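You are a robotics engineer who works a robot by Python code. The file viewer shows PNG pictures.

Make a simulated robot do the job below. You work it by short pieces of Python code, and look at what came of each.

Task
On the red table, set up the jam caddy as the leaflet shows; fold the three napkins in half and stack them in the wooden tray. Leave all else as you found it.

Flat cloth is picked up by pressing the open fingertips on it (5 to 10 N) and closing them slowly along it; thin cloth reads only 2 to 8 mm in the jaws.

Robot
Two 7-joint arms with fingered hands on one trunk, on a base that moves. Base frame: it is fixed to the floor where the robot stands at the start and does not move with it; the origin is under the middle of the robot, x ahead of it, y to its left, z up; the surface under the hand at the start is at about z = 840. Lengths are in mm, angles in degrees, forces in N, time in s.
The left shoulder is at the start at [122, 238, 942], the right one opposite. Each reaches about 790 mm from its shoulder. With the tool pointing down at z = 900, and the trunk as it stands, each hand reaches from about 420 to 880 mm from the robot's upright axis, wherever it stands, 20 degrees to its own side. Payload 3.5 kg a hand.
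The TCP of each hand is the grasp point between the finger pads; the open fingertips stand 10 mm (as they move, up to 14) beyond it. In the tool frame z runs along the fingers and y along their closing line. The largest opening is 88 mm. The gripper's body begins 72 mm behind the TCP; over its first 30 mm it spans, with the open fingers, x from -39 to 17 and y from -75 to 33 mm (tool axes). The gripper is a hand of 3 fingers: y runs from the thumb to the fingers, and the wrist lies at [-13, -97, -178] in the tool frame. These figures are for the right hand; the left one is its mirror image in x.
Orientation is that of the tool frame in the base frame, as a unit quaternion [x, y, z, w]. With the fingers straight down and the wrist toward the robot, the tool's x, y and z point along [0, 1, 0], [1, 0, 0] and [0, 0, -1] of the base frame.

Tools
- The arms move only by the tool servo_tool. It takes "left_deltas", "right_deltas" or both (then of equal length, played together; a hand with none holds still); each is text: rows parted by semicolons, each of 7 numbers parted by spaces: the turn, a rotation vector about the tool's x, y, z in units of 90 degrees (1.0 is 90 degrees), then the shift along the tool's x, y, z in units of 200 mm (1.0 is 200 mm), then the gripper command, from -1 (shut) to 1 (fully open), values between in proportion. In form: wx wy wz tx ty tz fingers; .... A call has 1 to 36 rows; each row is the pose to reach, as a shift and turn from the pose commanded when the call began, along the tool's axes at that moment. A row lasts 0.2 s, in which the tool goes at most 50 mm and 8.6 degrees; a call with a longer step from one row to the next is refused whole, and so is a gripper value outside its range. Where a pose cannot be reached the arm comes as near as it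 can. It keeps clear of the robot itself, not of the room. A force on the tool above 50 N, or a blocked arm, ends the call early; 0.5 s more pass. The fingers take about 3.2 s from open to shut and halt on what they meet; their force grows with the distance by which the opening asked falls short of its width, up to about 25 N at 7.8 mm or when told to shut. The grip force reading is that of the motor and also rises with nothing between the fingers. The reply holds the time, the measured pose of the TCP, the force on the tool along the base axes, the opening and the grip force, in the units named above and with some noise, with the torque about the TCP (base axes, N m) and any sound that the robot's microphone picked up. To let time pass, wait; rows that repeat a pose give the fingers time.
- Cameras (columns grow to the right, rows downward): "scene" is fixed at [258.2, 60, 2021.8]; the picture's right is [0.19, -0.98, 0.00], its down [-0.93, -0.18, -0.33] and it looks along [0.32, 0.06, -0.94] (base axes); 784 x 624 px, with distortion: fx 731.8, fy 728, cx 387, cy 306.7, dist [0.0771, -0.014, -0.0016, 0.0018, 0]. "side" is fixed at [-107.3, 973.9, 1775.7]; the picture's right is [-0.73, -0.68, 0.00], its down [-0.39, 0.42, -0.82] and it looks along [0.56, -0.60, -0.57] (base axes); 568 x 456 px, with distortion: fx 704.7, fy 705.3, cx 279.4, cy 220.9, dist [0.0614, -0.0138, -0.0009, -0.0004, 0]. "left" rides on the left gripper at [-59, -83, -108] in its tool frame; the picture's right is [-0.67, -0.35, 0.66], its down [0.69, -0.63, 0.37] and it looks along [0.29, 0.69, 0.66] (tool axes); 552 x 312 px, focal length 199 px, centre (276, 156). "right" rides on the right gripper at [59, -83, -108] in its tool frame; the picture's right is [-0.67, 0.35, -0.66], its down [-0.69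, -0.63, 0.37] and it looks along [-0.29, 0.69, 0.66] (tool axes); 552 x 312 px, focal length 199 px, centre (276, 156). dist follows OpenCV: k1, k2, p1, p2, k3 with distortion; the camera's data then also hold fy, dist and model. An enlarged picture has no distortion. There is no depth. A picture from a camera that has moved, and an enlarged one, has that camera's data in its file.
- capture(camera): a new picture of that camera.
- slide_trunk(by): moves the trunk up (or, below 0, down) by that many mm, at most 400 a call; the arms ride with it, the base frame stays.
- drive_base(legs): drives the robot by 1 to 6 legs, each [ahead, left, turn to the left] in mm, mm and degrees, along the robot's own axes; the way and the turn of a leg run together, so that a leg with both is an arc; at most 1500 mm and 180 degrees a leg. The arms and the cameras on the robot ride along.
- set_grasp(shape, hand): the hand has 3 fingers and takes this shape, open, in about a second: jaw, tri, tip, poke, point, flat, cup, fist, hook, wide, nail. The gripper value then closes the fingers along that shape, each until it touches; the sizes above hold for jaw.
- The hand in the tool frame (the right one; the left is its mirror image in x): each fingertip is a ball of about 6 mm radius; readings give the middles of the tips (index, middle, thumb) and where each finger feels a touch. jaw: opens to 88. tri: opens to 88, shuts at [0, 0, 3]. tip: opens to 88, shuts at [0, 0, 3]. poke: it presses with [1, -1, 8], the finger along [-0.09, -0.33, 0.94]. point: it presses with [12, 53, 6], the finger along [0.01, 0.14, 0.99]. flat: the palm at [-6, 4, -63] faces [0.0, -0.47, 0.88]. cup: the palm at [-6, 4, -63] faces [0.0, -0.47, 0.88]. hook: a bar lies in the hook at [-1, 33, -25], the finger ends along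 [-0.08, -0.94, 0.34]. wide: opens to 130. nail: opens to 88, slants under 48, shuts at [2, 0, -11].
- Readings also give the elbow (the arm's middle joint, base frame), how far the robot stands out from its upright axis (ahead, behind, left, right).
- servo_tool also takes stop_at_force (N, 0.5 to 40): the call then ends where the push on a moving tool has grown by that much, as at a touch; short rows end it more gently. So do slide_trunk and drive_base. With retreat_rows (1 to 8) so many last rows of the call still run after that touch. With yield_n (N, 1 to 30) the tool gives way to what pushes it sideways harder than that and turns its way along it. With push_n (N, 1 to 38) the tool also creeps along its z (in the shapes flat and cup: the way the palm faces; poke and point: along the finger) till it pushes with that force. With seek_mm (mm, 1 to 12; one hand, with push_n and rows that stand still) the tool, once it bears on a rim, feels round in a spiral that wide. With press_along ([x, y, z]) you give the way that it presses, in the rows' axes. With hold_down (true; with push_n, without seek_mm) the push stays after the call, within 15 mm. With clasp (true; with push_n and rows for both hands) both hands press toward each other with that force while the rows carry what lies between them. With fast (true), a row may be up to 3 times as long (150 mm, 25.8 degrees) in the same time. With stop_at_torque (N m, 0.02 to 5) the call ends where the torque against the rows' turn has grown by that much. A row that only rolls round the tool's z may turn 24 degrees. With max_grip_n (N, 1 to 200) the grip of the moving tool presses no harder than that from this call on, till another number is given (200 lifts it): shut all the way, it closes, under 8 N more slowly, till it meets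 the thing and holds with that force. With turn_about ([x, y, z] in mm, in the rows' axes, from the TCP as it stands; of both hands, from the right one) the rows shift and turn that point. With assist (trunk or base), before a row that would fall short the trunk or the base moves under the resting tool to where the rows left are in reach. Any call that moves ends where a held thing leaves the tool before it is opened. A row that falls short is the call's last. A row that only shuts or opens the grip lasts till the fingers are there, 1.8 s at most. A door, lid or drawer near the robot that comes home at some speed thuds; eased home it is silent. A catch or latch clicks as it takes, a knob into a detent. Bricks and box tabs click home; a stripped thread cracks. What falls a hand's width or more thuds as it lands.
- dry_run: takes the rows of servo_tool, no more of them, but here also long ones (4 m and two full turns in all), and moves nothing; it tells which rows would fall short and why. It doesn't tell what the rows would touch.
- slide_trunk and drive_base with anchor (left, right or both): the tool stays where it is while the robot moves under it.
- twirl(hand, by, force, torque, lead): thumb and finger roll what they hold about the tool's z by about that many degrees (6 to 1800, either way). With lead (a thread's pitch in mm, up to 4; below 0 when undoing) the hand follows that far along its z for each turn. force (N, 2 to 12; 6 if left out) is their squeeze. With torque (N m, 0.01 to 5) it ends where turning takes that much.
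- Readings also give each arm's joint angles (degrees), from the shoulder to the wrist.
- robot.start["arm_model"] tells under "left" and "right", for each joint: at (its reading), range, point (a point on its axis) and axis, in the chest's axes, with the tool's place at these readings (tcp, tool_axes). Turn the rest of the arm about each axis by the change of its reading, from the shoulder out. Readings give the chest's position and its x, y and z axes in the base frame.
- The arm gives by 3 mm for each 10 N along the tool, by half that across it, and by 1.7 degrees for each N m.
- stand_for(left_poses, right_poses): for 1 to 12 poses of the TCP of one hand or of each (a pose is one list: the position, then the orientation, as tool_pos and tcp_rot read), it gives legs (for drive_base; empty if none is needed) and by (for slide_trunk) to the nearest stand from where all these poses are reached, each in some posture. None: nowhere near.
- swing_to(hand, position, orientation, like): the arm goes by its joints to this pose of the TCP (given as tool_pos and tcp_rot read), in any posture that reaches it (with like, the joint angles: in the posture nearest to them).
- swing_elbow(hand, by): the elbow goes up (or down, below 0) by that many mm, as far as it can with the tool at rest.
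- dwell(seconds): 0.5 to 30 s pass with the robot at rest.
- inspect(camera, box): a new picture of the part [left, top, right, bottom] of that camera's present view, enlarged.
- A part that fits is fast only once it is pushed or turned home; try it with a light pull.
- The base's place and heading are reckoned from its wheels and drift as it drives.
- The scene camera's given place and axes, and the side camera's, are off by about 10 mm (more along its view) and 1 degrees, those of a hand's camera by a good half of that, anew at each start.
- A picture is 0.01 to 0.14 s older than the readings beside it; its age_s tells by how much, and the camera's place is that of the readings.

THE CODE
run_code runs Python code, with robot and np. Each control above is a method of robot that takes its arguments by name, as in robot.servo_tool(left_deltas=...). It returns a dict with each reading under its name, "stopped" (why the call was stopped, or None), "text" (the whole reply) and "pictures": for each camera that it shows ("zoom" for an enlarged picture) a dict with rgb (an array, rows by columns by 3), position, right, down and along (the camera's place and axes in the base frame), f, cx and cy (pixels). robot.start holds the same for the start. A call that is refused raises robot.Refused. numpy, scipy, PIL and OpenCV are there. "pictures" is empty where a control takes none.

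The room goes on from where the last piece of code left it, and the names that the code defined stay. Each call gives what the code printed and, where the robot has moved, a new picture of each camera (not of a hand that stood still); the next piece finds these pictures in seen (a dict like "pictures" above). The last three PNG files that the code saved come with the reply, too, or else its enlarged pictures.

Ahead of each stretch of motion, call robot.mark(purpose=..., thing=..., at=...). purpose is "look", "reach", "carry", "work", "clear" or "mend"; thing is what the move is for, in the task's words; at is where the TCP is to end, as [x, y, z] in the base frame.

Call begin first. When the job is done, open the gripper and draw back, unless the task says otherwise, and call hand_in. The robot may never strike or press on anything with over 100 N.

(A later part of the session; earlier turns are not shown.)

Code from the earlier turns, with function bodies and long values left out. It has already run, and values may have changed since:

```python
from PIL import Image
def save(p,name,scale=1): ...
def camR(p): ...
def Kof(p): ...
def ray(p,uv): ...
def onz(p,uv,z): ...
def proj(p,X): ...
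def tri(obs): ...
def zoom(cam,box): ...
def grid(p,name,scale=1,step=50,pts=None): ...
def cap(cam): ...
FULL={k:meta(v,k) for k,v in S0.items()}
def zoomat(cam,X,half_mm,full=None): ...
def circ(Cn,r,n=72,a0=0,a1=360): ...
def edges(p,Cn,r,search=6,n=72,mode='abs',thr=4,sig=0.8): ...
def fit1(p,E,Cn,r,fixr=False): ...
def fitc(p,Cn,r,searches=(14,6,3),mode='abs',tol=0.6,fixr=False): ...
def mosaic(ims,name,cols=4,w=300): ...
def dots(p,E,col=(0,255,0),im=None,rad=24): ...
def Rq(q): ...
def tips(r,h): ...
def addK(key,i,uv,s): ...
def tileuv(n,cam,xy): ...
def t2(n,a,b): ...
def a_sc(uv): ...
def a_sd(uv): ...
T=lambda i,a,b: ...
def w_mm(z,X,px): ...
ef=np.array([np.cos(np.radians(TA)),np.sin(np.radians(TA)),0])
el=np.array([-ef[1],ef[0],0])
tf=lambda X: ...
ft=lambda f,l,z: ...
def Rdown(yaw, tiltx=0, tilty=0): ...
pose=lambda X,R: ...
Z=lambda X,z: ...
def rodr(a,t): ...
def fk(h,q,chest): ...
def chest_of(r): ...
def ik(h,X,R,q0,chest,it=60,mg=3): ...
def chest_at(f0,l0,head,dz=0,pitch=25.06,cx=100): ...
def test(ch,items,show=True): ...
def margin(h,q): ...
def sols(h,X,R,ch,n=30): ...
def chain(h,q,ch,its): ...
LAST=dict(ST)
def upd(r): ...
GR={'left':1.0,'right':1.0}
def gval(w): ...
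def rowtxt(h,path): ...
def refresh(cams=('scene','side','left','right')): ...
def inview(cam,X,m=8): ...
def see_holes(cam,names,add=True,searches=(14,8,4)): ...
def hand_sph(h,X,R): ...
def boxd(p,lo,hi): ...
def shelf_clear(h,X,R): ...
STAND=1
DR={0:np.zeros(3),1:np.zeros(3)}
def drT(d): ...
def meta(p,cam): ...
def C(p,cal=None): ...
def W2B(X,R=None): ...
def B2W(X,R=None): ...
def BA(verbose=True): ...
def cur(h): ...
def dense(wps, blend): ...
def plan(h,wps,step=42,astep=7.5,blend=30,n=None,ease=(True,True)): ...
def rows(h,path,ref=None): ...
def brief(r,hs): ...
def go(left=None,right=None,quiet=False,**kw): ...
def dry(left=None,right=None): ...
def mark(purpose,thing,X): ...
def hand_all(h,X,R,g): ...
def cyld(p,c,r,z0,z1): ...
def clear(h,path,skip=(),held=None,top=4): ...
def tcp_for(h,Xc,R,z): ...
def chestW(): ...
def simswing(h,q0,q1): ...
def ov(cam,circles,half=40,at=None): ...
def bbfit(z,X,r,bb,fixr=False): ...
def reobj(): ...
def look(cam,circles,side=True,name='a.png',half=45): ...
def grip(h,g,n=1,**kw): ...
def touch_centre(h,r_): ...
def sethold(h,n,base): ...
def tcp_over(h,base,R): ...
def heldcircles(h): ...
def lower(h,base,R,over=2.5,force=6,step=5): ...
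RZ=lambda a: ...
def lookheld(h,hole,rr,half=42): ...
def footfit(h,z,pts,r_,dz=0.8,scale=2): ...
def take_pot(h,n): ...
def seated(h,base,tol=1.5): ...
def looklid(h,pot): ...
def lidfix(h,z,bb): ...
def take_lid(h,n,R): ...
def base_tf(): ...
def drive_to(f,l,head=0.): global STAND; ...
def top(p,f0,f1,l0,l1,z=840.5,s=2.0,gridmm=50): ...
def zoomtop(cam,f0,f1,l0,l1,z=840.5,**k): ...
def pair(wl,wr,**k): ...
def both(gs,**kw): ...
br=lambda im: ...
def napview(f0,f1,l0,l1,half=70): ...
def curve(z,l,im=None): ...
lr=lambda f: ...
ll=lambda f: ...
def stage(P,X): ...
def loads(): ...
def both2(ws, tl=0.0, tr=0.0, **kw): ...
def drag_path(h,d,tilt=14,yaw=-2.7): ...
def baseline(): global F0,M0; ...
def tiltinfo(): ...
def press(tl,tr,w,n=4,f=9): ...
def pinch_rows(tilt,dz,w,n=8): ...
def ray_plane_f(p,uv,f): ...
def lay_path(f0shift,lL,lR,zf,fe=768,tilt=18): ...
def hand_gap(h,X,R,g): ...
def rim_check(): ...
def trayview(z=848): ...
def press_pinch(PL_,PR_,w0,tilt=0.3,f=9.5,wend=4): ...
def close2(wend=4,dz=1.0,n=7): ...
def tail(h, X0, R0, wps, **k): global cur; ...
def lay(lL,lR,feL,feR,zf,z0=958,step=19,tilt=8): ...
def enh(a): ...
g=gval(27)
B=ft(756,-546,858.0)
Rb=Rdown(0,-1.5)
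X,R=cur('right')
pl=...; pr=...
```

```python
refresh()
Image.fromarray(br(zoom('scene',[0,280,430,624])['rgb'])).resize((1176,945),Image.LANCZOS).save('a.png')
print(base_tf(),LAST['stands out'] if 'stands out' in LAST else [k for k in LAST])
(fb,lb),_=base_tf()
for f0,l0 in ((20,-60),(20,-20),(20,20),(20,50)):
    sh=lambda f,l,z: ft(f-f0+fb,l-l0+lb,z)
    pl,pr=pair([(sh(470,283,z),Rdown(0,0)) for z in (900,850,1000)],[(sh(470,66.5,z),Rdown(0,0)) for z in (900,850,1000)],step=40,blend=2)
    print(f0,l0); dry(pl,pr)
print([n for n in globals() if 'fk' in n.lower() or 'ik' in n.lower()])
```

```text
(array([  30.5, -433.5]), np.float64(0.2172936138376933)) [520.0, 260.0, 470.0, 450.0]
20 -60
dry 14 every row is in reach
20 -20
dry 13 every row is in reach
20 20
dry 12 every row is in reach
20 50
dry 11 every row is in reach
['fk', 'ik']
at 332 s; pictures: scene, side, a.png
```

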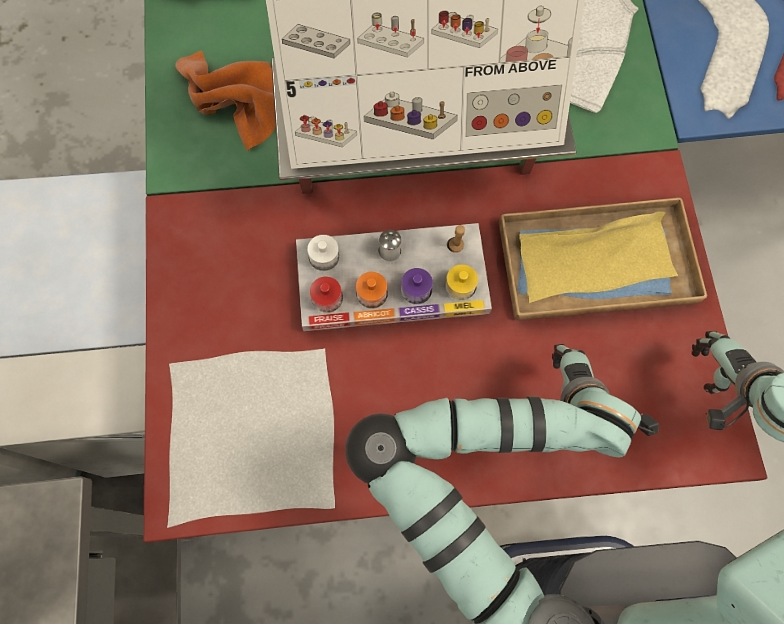

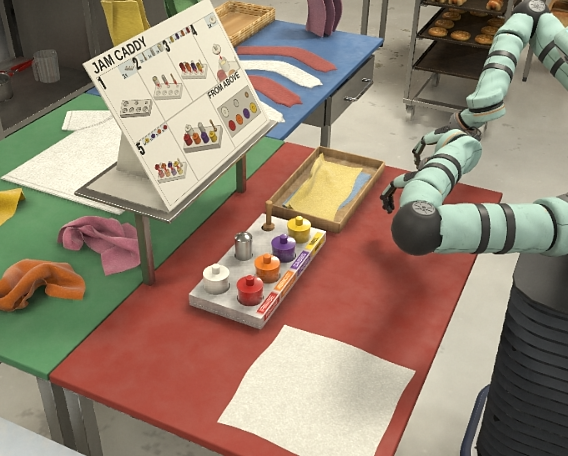

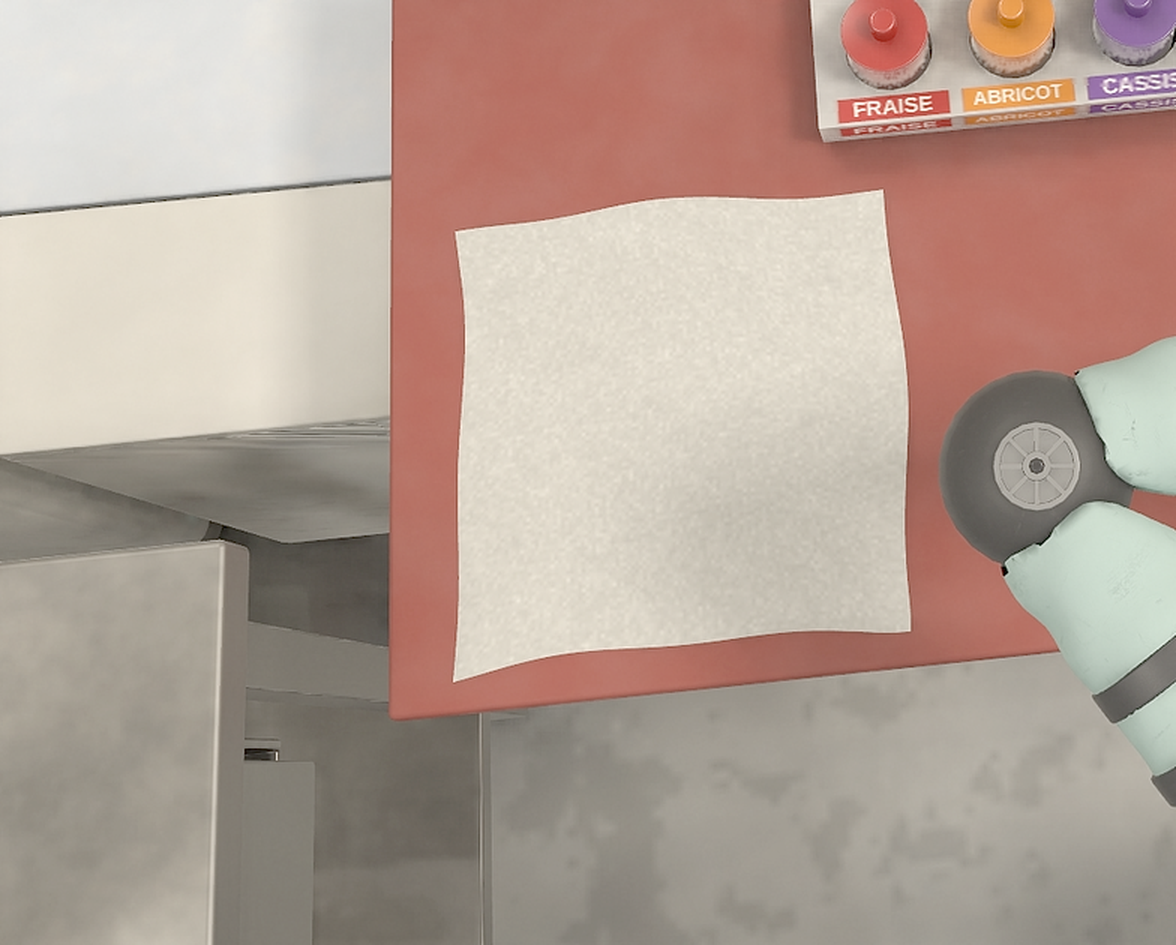

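```python
zz=C(meta(zoom('scene',[0,280,430,624]),'scene'))
print('floor line',tf(onz(zz,(482/1.5,800/1.5),0)),'door',[tf(onz(zz,(314/1.5,850/1.5),z)) for z in (650,750)])
for z in (800,850,900,950,1000,1100): print(z,tf(onz(zz,(246/1.5,560/1.5),z)))
```

```text
floor line [284.  511.5   0. ] door [array([256. , 451.6, 650. ]), array([256.1, 418.3, 750. ])]
800 [422.6 444.4 800. ]
850 [415.9 426.  850. ]
900 [409.2 407.6 900. ]
950 [402.5 389.2 950. ]
1000 [ 395.8  370.8 1000. ]
1100 [ 382.4  334.  1100. ]
at 332 s; pictures: 1043_zoom.png
```

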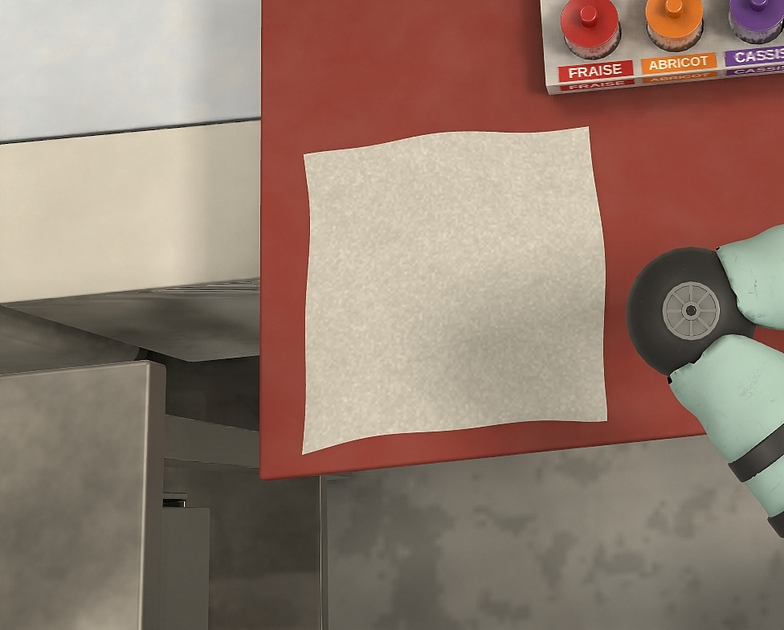

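```python
mark('reach','white napkin',ft(470,283,850))
pl,pr=pair([(ft(480,-127,900),Rdown(0,0),gval(44))],[(ft(480,-343.5,900),Rdown(0,0),gval(44))],step=40)
if dry(pl,pr): r=go(left=pl,right=pr)
print(LAST['stands out'])
```

```text
dry 8 every row is in reach
left t 333.9 tf [ 479.9 -126.6  900. ] F [1.1, 0.2, 0.0] w 42.1 gf 0.1 q [66, 106, -53, 139, 82, -67, 86] elb [190.0, 89.0, 1144.0]
right t 333.9 tf [ 481.7 -342.7  899.1] F [1.2, -0.5, 0.2] w 42.5 gf 0.1 q [130, 24, -97, 108, -134, 90, -90] elb [411.0, -616.0, 1202.0]
  >> left joints allow a turn about the tool's z of: [120.0, -50.0] | right joints allow a turn about the tool's z of: [40.0, -70.0]
   err left [-0.2  0.4  0. ] 0.28
   err right [ 1.4  1.2 -0.9] 0.23
[510.0, 260.0, 600.0, 300.0]
at 334 s; pictures: scene, right, left, side
```

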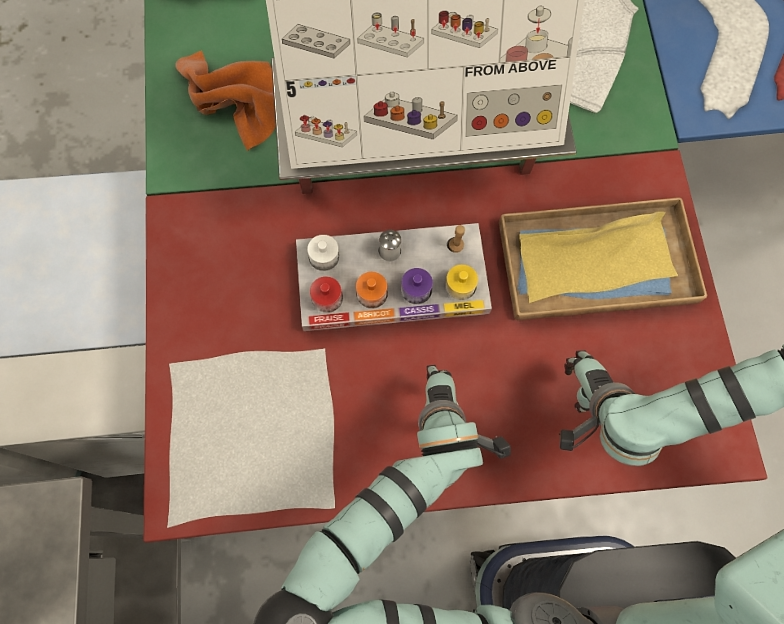

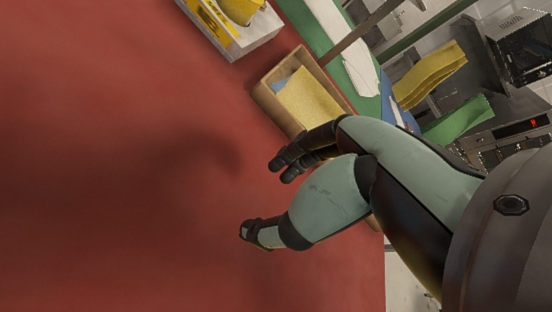

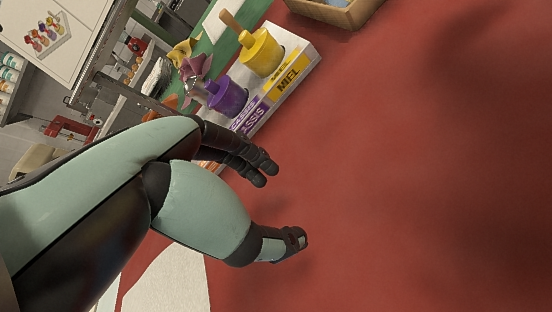

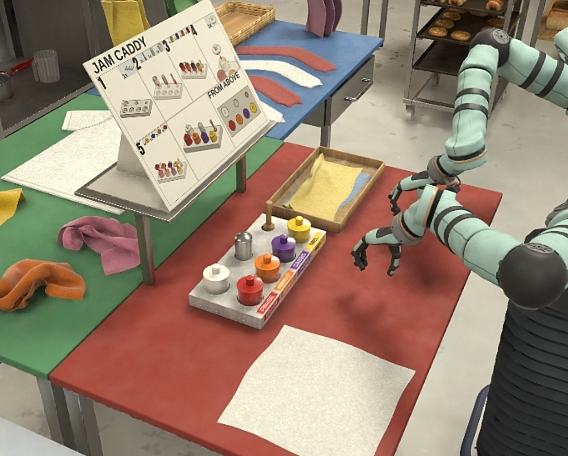

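```python
(fb,lb),_=base_tf()
r=drive_to(fb-10,lb+408)
refresh()
Image.fromarray(zoomtop('scene',310,640,10,350,s=2.4)).save('b.png')
a=br(top(C(FULL['left']),380,640,180,340,840.5,s=3)); b=br(top(C(FULL['right']),380,640,20,180,840.5,s=3))
Image.fromarray(np.hstack([a,b])).save('a.png')
sc=C(FULL['scene'])
for h in ('left','right'):
    X,R=cur(h); print(h,[tf(onz(sc,proj(sc,X+R@np.array(t)),840.5)) for t in LAST[h+'_fingertips']])
```

```text
leg [ -8.5 408.    0. ] 0.0
left t 336.9 tf [467.3 291.1 899.4] F [0.3, -1.0, -0.8] w 42.1 gf 0.0 q [66, 106, -53, 139, 82, -67, 86] elb [177.0, 505.0, 1143.0]
right t 336.9 tf [469.7  75.3 899.1] F [-0.3, -0.1, -0.5] w 42.5 gf 0.0 q [130, 24, -97, 108, -134, 90, -90] elb [401.0, -199.0, 1202.0]
(array([ 20.6, -16.7]), np.float64(0.517293613837694))
left [array([506.2, 300.1, 840.5]), array([506.9, 315.6, 840.5]), array([448.1, 305.9, 840.5])]
right [array([509.2,  84.8, 840.5]), array([508.8,  70.3, 840.5]), array([450.8,  78.8, 840.5])]
at 337 s; pictures: scene, right, left, side, b.png, a.png
```

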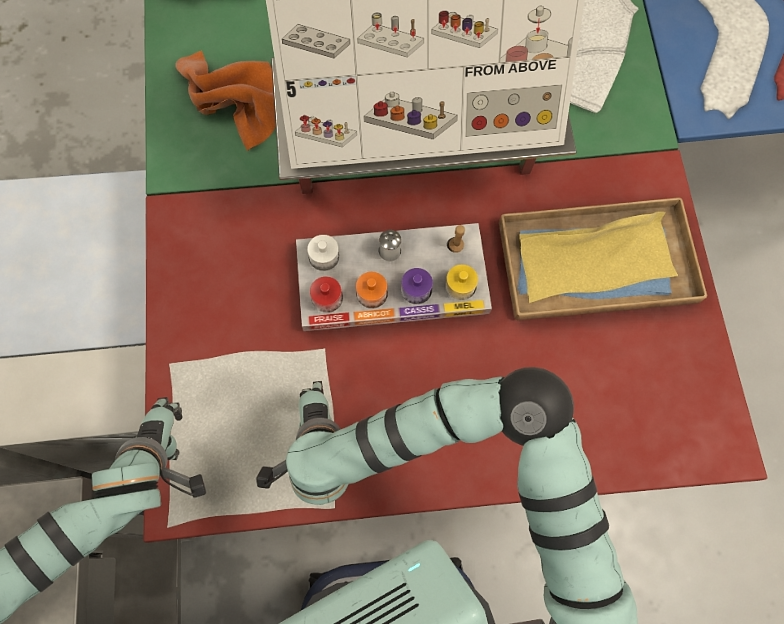

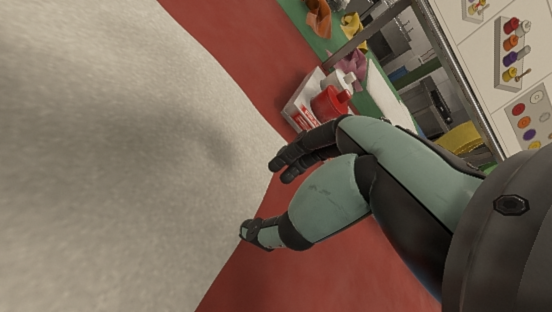

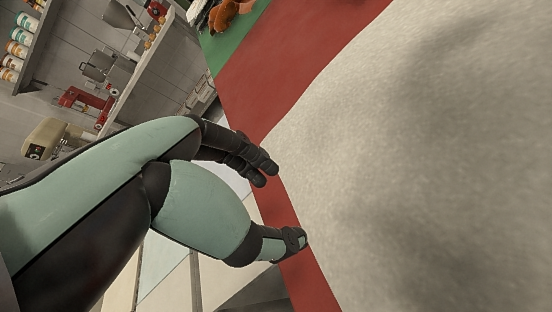

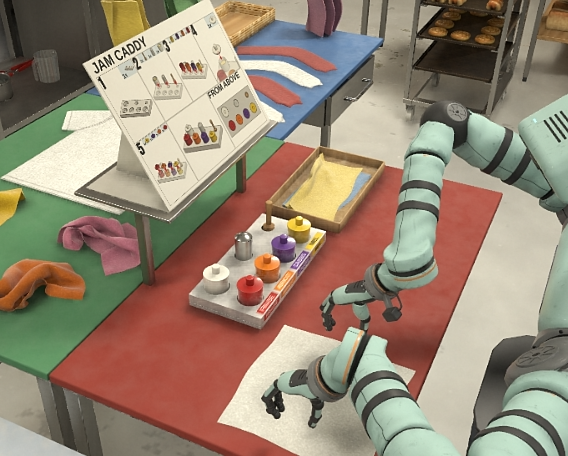

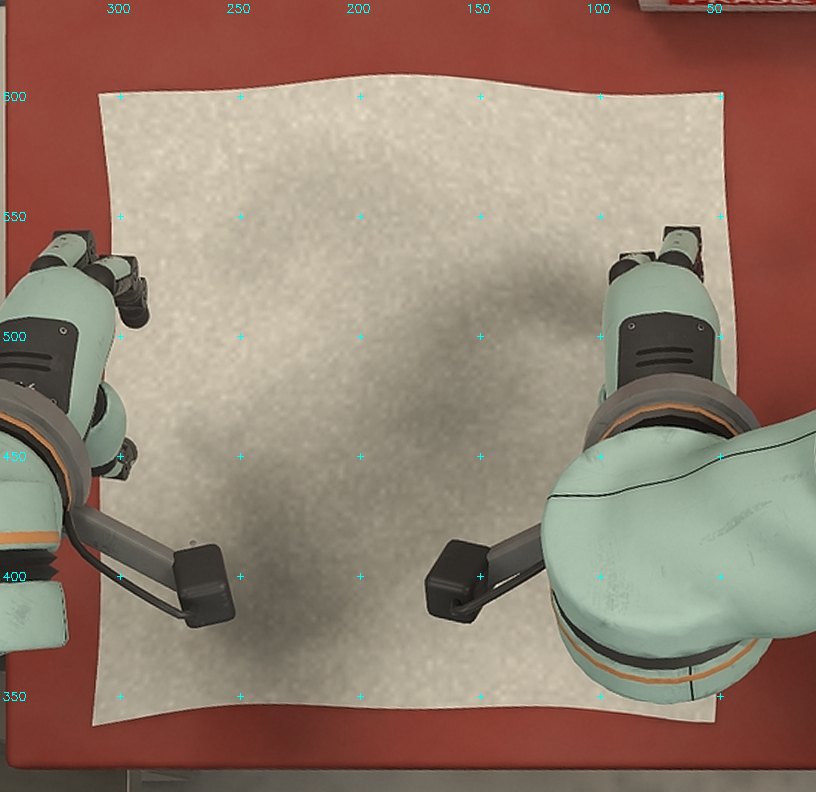

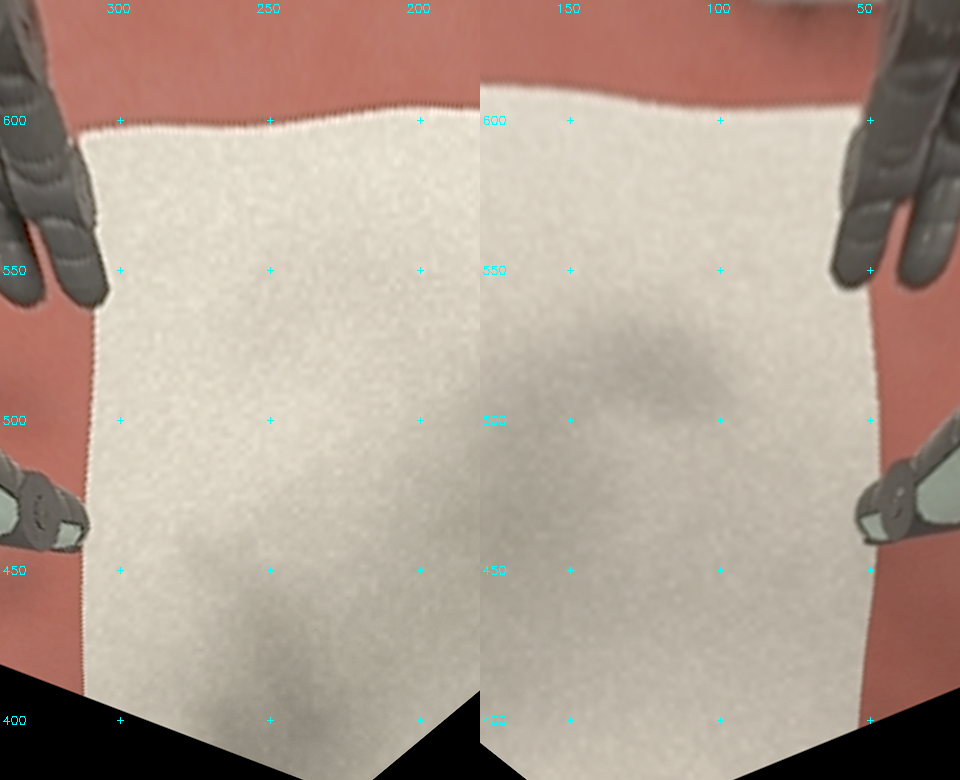

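```python
DR[STAND]=DR[STAND]+np.r_[(ef*3.5-el*5.7)[:2],0]
print(tf(cur('left')[0]),tf(cur('right')[0]))
WL=ft(472,283,850.3); WR=ft(471,66,850.3); Rn=Rdown(0,0.1); g0=gval(44)
mark('reach','white napkin',WL)
pl,pr=pair([(Z(WL,875),Rn,g0),(Z(WL,854),Rn,g0)],[(Z(WR,875),Rn,g0),(Z(WR,854),Rn,g0)],step=14,blend=8)
r=go(left=pl,right=pr,max_grip_n=200); baseline()
r=go(left=[(Z(WL,z),Rn,g0) for z in (851.5,850,849.5,849.5,849.5)],right=[(Z(WR,z),Rn,g0) for z in (851.5,850,849.5,849.5,849.5)],push_n=7)
tiltinfo(); loads(); print(LAST['left_fingertips'],LAST['right_fingertips'])
```

```text
[470.8 285.4 899.4] [473.2  69.6 899.1]
left t 338.4 tf [472.1 281.9 854.6] F [2.1, 1.6, 1.6] w 42.1 gf 0.1 q [60, 102, -56, 139, 70, -66, 90] elb [193.0, 508.0, 1120.0]
right t 338.4 tf [471.2  64.9 854.1] F [0.2, 0.9, 2.0] w 42.5 gf 0.1 q [126, 21, -101, 108, -139, 88, -85] elb [410.0, -192.0, 1176.0]
  >> left joints allow a turn about the tool's z of: [30.0, -50.0] | right joints allow a turn about the tool's z of: [50.0, -70.0]
   err left [ 0.4 -1.1  0.6] 0.35
   err right [ 0.5 -1.   0.1] 0.19
{'left': array([-0.1,  0.3,  0. ]), 'right': array([-0.1,  0.1,  0.1])} [[-5.7, 27.2, 2.7], [9.1, 28.0, 2.9], [0.2, -28.1, 3.1]] [[5.1, 28.1, 4.0], [-8.8, 27.4, 2.7], [-0.6, -27.9, 2.8]]
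left t 339.9 tf [471.7 283.  850.1] F [3.2, 1.8, 8.4] w 43.2 gf 0.0 q [59, 101, -56, 138, 69, -65, 90] elb [194.0, 507.0, 1118.0]
right t 339.9 tf [470.8  65.8 849.7] F [2.0, -0.4, 6.0] w 43.6 gf 0.1 q [125, 21, -101, 108, -140, 88, -84] elb [410.0, -189.0, 1173.0]
  >> left_mean force: [3.21, 1.6, 7.63] | right_mean force: [2.11, -0.45, 5.77] | left joints allow a turn about the tool's z of: [30.0, -50.0] | right joints allow a turn about the tool's z of: [50.0, -70.0]
   err left [-0.3 -0.1  0.6] 0.55
   err right [-0.2 -0.2  0.2] 0.21
left tilt -0.14 roll 0.39 tip z [847.4 847.3 847.8] F [3.6 0.8 8.4] M [-0.01, 0.25, 0.06]
right tilt 0.02 roll -0.16 tip z [846.4 846.6 846.8] F [ 1.8 -1.   6. ] M [0.11, 0.23, 0.2]
left dF [ 1.1 -0.1  6.8] dM [0.04, -0.11, 0.05] centre of push ahead of TCP 15.7
right dF [ 1.3 -1.8  4. ] dM [0.21, 0.07, 0.09] centre of push ahead of TCP -17.8
[[-5.1, 27.9, 2.7], [9.1, 28.0, 2.9], [0.3, -28.3, 2.2]] [[5.2, 27.8, 3.3], [-9.0, 27.7, 3.1], [-0.3, -29.2, 2.9]]
at 340 s; pictures: scene, right, left, side
```

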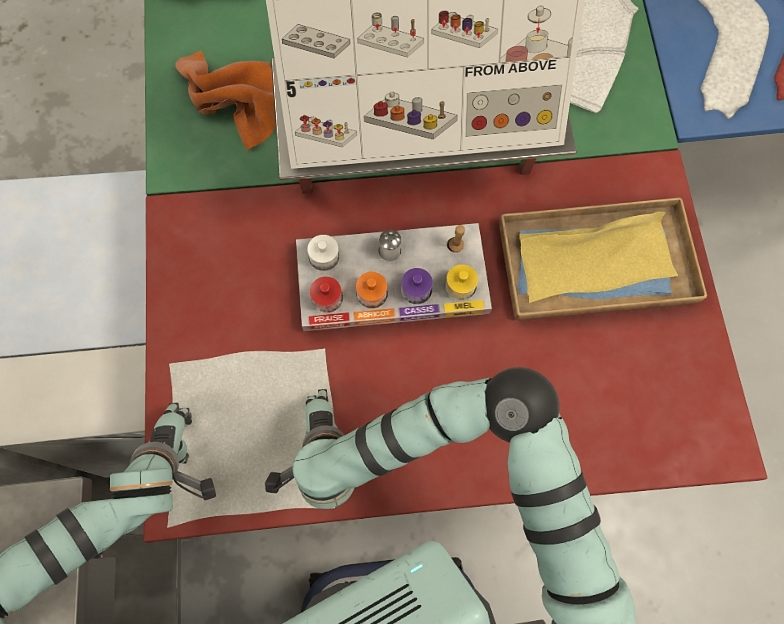

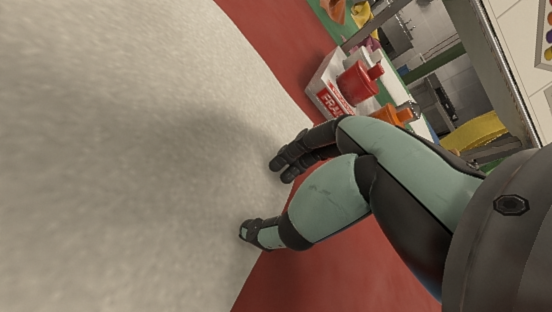

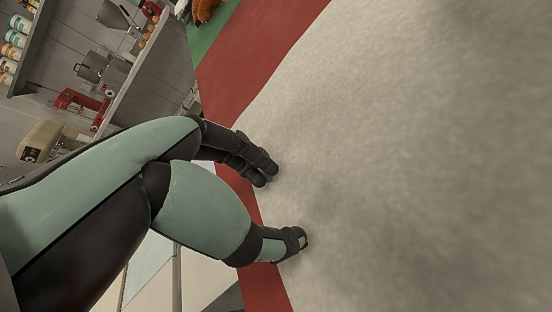

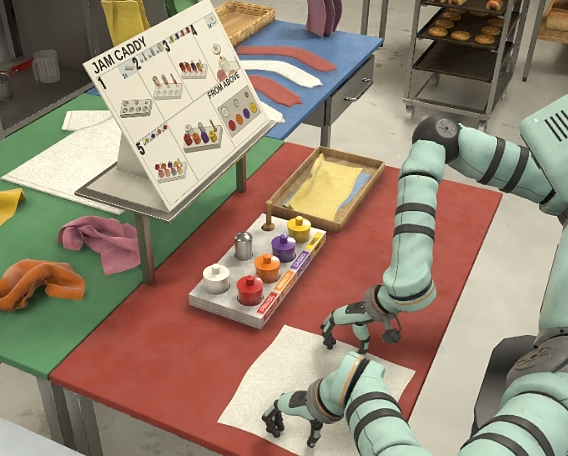

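```python
mark('work','white napkin',WL)
def rows2(tilt,z0,dz,w0,w,n=6):
    pre=['%.5f 0 0 0 0 %.5f %.3f'%(tilt/90,z0/200,gval(w0))]*2
    return '; '.join(pre+['%.5f 0 0 0 0 %.5f %.3f'%(tilt/90,(z0+dz*(i+1)/n)/200,gval(w)) for i in range(n)])
r=upd(robot.servo_tool(left_deltas=rows2(-0.45,0.0,0.4,44,18),right_deltas=rows2(0.15,1.0,0.4,44,18))); GR['left']=GR['right']=gval(18)
brief(r,['left','right']); tiltinfo(); loads(); print(LAST['left_fingertips'],LAST['right_fingertips'])
napview(310,640,0,350,50)
```

```text
left t 342.5 tf [472.1 283.2 849.6] F [2.1, 0.3, 6.0] w 8.6 gf 0.7 q [59, 101, -56, 139, 68, -65, 91] elb [194.0, 507.0, 1117.0]
right t 342.5 tf [471.3  66.4 849.2] F [0.8, 2.6, 7.2] w 10.4 gf 0.8 q [125, 21, -101, 108, -140, 88, -84] elb [411.0, -189.0, 1172.0]
  >> left joints allow a turn about the tool's z of: [30.0, -50.0] | right joints allow a turn about the tool's z of: [50.0, -70.0]
left tilt -0.39 roll 0.43 tip z [845.5 847.1 848.1] F [ 2.1 -0.3  6. ] M [0.06, 0.21, 0.03]
right tilt -0.0 roll 0.0 tip z [846.  845.6 847.1] F [1.5 2.2 7.2] M [-0.13, -0.01, -0.12]
left dF [-0.4 -1.2  4.4] dM [0.11, -0.15, 0.02] centre of push ahead of TCP 33.9
right dF [1.1 1.4 5.2] dM [-0.03, -0.17, -0.23] centre of push ahead of TCP 32.4
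[[-4.5, 5.5, 4.1], [9.3, 12.5, 2.7], [0.0, -7.1, 1.5]] [[6.0, 7.0, 3.2], [-8.8, 10.6, 3.6], [-0.1, -8.3, 2.1]]
at 343 s; pictures: scene, right, left, side, a.png, b.png
```

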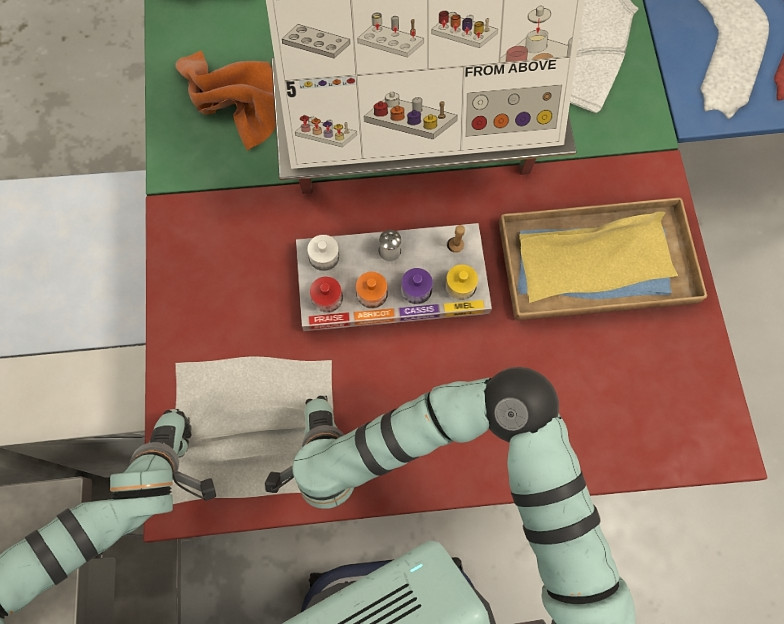

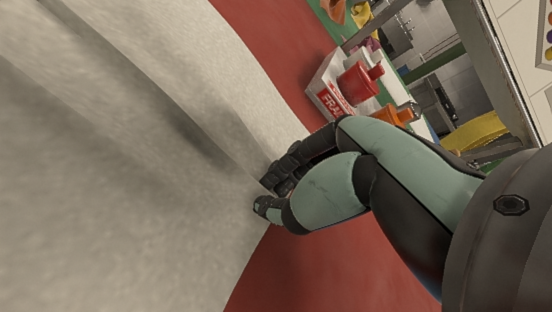

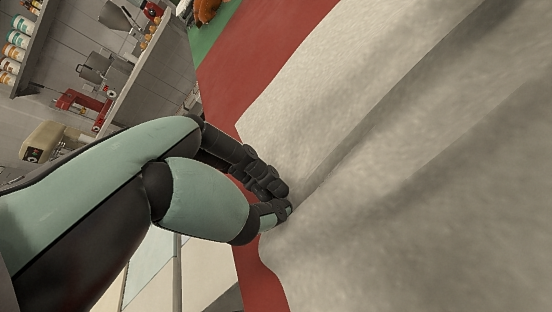

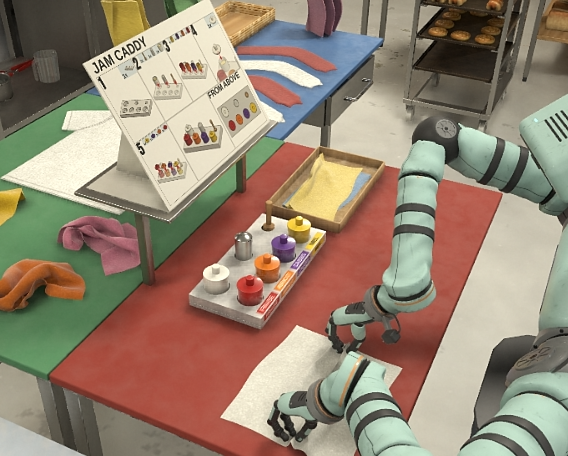

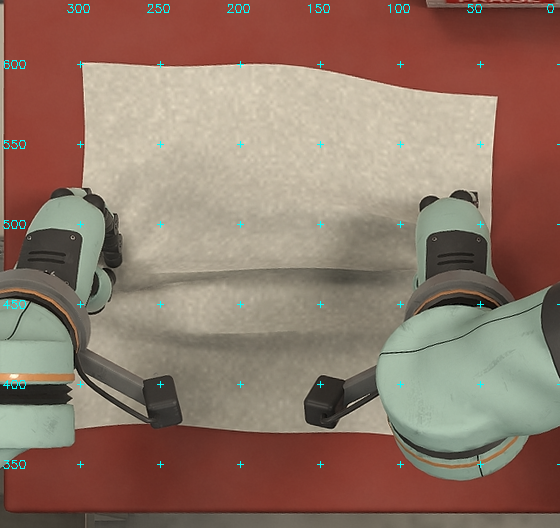

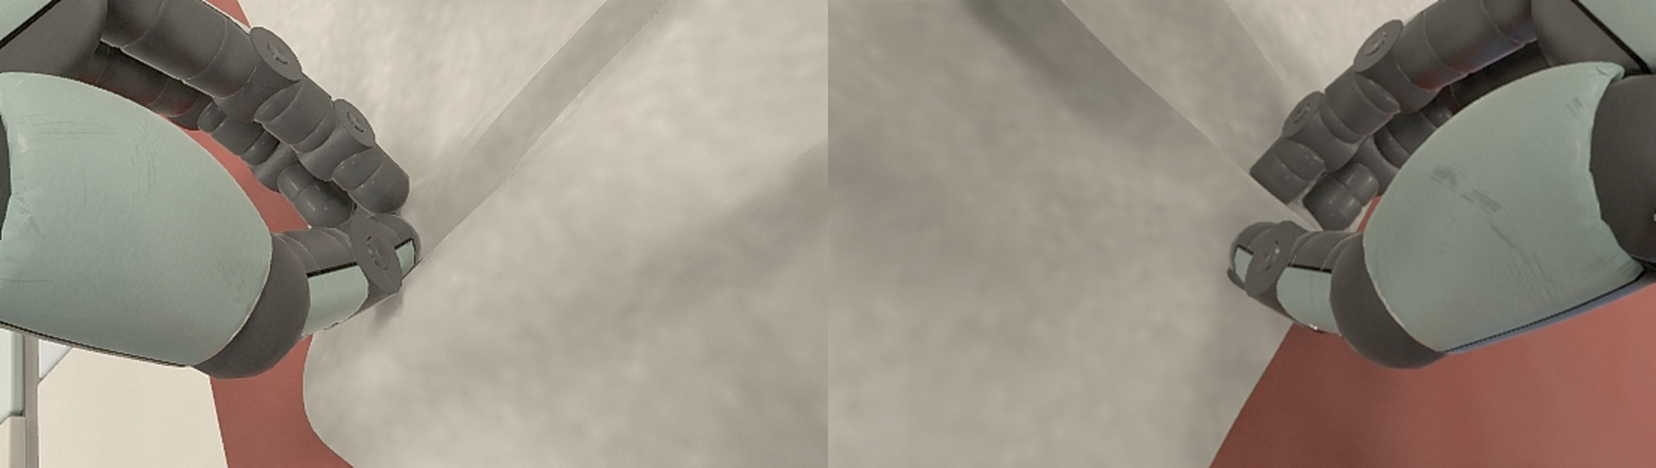

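```python
gs=gval(0.85)
r=grip('right',gs,max_grip_n=8)
XL,RL=cur('left'); Rt=Rdown(0,-12); tT=np.array([0,-28.3,2.2])
T0=ft(393,281,846.3); P0=T0-Rt@tT
mark('mend','white napkin',P0-ef*30)
pl=plan('left',[(Z(XL,874),RL,GR['left']),(ft(445,281,882),Rdown(0,-6),g0),(P0+[0,0,14],Rt,g0),(P0+[0,0,2],Rt,g0)],step=16,blend=8)
pl+=[(P0,Rt,g0)]+[(P0-ef*31*a+el*4*a,Rt,g0) for a in (0.1,0.3,0.55,0.8,0.95,1.0)]
if dry(left=pl):
    r=go(left=pl,max_grip_n=200); tiltinfo()
    napview(310,640,0,350,70)
```

```text
right t 343.4 tf [471.3  66.4 848.6] F [1.2, 3.2, 5.2] w 9.7 gf 8.1 q [125, 21, -101, 108, -140, 88, -84] elb [411.0, -189.0, 1172.0]
  >> left_mean force: [2.18, 0.08, 6.41] | right_mean force: [1.27, 2.9, 6.09] | right joints allow a turn about the tool's z of: [50.0, -70.0]
   tips [[4.2, 6.5, 2.5], [-8.7, 9.9, 1.2], [0.5, -6.9, 1.8]]
dry 16 left hand would fall short: row 5, 6, 7, 8, 9, 10, 11, 12, 13, 14, 15, 16 (row 5: joint 4 at its end (1 is at the shoulder); short by 3.0 mm and 1.0 degrees; the last pose is in reach with the trunk moved by 50.0 mm; with assist the robot looks for a place from which the rows are in reach)
at 343 s; pictures: scene, side
```

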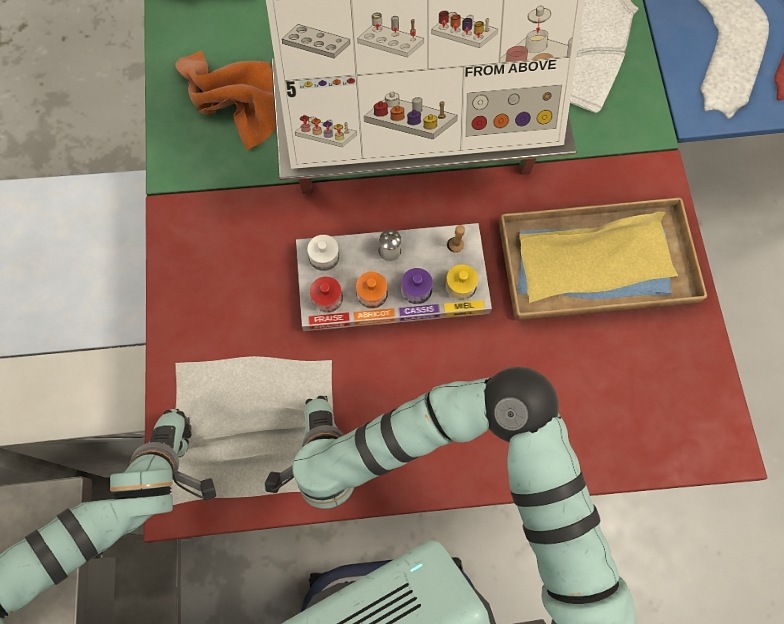

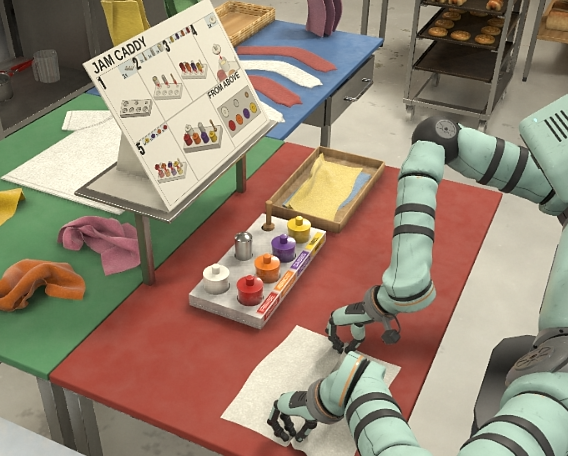

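```python
g8=gval(10); tF=np.array([2,11,3.2])
def flat_path(tilt,yaw,f0=402):
    Rt=Rdown(yaw,tilt); T0=ft(f0,279,846.3); P0=T0-Rt@tF
    pl=plan('left',[(Z(XL,874),RL,g8),(ft(440,281,880),Rdown(yaw*0.6,tilt*0.6),g8),(P0+[0,0,16],Rt,g8),(P0+[0,0,2],Rt,g8)],step=16,blend=8)
    return pl+[(P0,Rt,g8)]+[(P0-ef*31*a+el*5*a,Rt,g8) for a in (0.1,0.3,0.55,0.8,0.95,1.0)]
for tilt,yaw in ((15,0),(22,0),(15,-20),(20,-15)):
    print(tilt,yaw); dry(left=flat_path(tilt,yaw))
```

```text
15 0
dry 17 every row is in reach
22 0
dry 17 every row is in reach
15 -20
dry 17 every row is in reach
20 -15
dry 17 every row is in reach
at 343 s; pictures: scene, side
```

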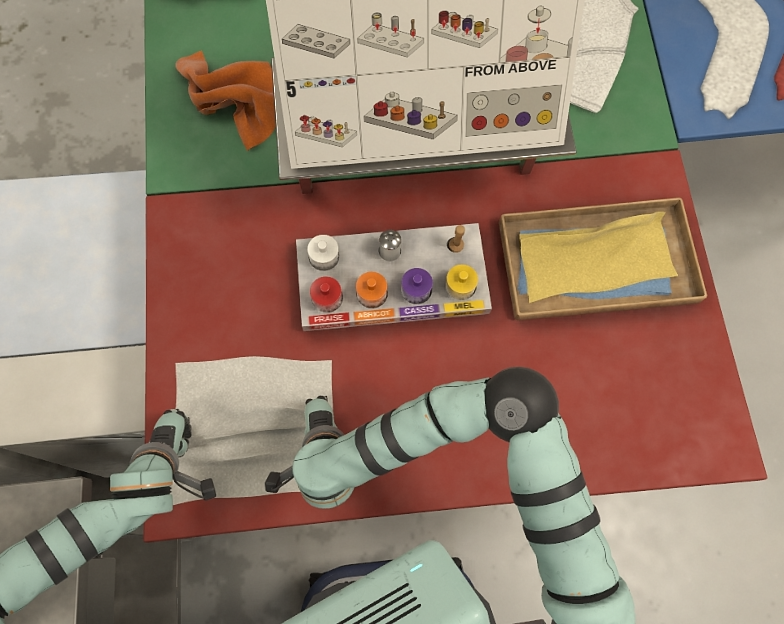

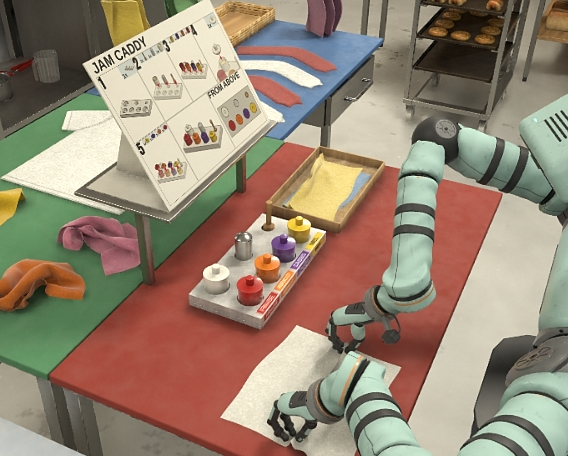

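```python
pl=[(X+[0,0,1.5],R,g) for X,R,g in flat_path(15,0)]
r=go(left=pl,max_grip_n=200); tiltinfo()
napview(310,640,0,350,90)
```

```text
left t 347.3 tf [362.5 281.  853. ] F [4.4, 0.4, 2.9] w 11.9 gf 0.1 q [-66, 107, 70, 144, 88, -69, 85] elb [138.0, 506.0, 1151.0]
  >> left joints allow a turn about the tool's z of: [90.0, 0.0]
   err left [ 1.5 -0.5 -0.7] 0.44
left tilt 14.86 roll -0.4 tip z [847.4 846.7 853.8] F [ 4.3 -0.9  2.9] M [0.11, 0.25, 0.16]
right tilt -0.0 roll 0.0 tip z [846.3 846.5 847. ] F [2.2 1.3 6.8] M [0.07, 0.21, 0.03]
at 347 s; pictures: scene, left, side, a.png, b.png
```

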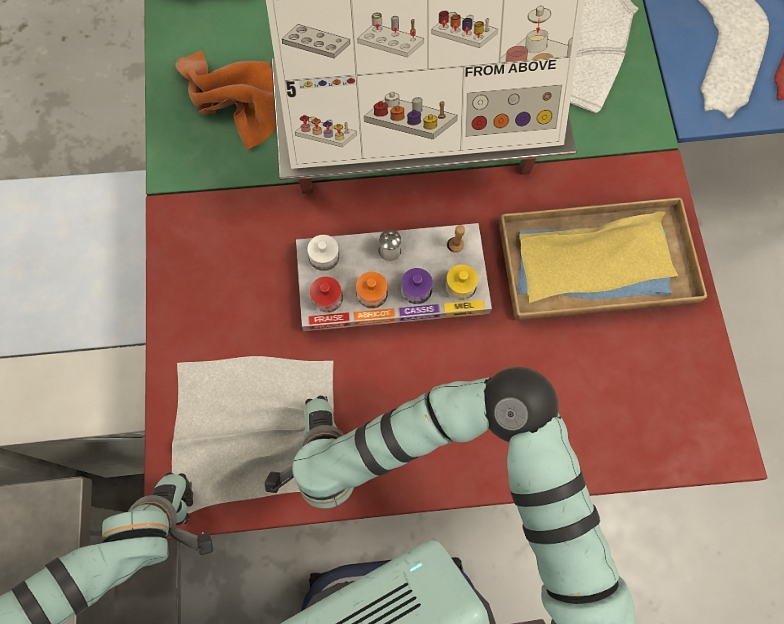

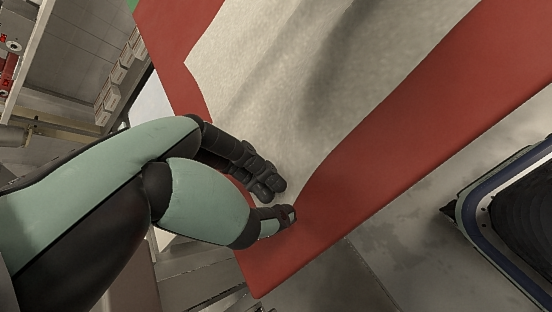

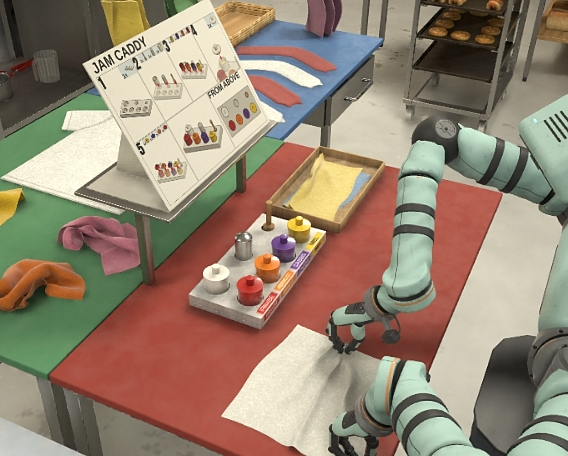

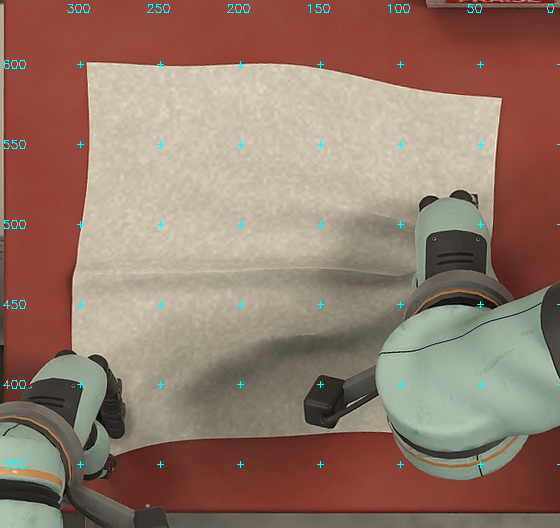

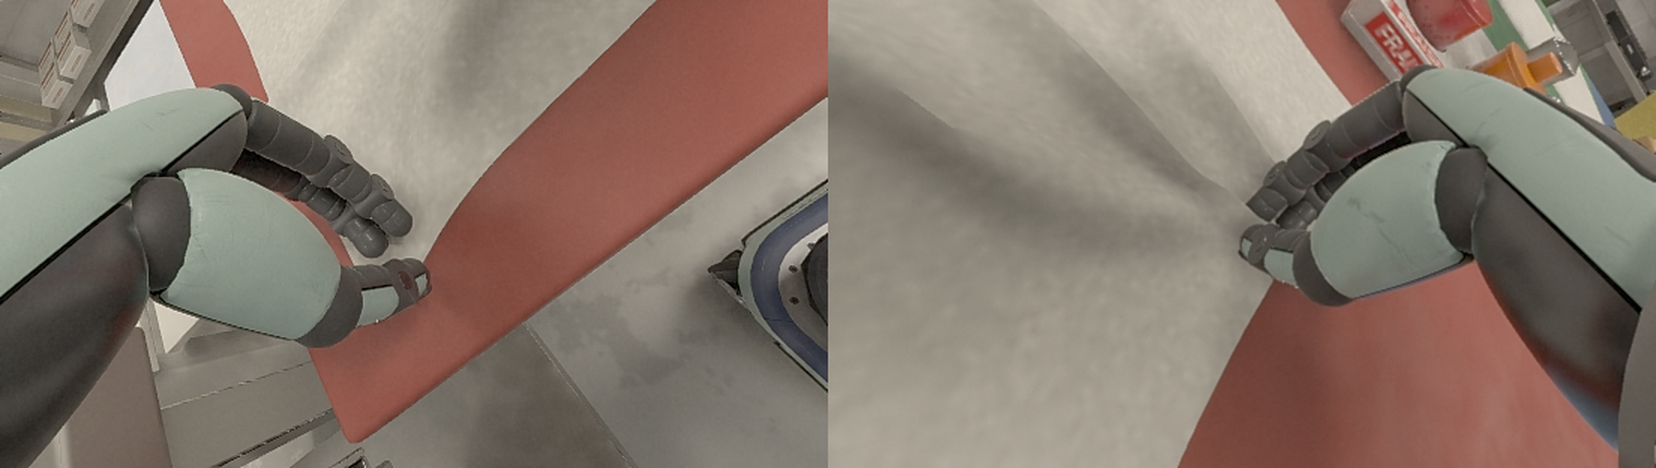

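```python
XL,RL=cur('left'); WL=ft(478,281,850.3); g0=gval(42); Rn=Rdown(0,0.1)
mark('reach','white napkin',WL)
pl=plan('left',[(Z(XL,874),RL,g8),(ft(440,281,884),Rdown(0,5),g0),(Z(WL,878),Rn,g0),(Z(WL,855),Rn,g0)],step=18,blend=8)
if dry(left=pl):
    r=go(left=pl); baseline()
    r=go(left=[(Z(WL,z),Rn,g0) for z in (851.5,850,849.5,849.5,849.5)],push_n=7.5)
    tiltinfo(); loads(); print(LAST['left_fingertips'])
    napview(310,640,0,350,55)
```

```text
dry 12 every row is in reach
left t 350.3 tf [476.  281.4 853.6] F [0.2, 1.5, 0.6] w 41.4 gf 0.0 q [-48, 121, 47, 131, 66, -53, 94] elb [202.0, 481.0, 1172.0]
  >> left joints allow a turn about the tool's z of: [20.0, -70.0]
   err left [-2.  -0.2 -1.4] 0.1
{'left': array([ 0.1,  0.2, -0.1]), 'right': array([0.1, 0.3, 0. ])} [[-5.0, 27.5, 3.6], [9.4, 27.2, 2.4], [-0.2, -27.1, 1.7]] [[4.2, 6.5, 2.5], [-8.5, 9.4, 2.3], [0.5, -6.9, 1.8]]
left t 351.5 tf [478.6 281.1 850.3] F [-1.0, 2.8, 9.6] w 40.7 gf 0.0 q [-48, 122, 47, 130, 65, -52, 95] elb [207.0, 478.0, 1173.0]
  >> left_mean force: [-0.48, 2.53, 9.49] | right_mean force: [2.17, 1.11, 6.64] | left joints allow a turn about the tool's z of: [20.0, -60.0]
   err left [0.5 0.3 0.8] 0.31
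left tilt -0.12 roll 0.23 tip z [846.5 847.5 846.8] F [-0.1  3.   9.6] M [0.12, 0.19, 0.15]
right tilt -0.0 roll 0.0 tip z [846.4 846.6 847.1] F [2.6 0.5 6.2] M [0.12, 0.29, 0.05]
left dF [-0.8  1.6  9. ] dM [-0.04, 0.04, 0.21] centre of push ahead of TCP -4.8
right dF [ 0.4  0.1 -0.4] dM [-0.01, 0.02, 0.01] centre of push ahead of TCP -50.0
[[-5.4, 26.6, 3.8], [9.5, 25.9, 2.9], [-0.3, -28.2, 3.4]]
at 352 s; pictures: scene, left, side, a.png, b.png
```

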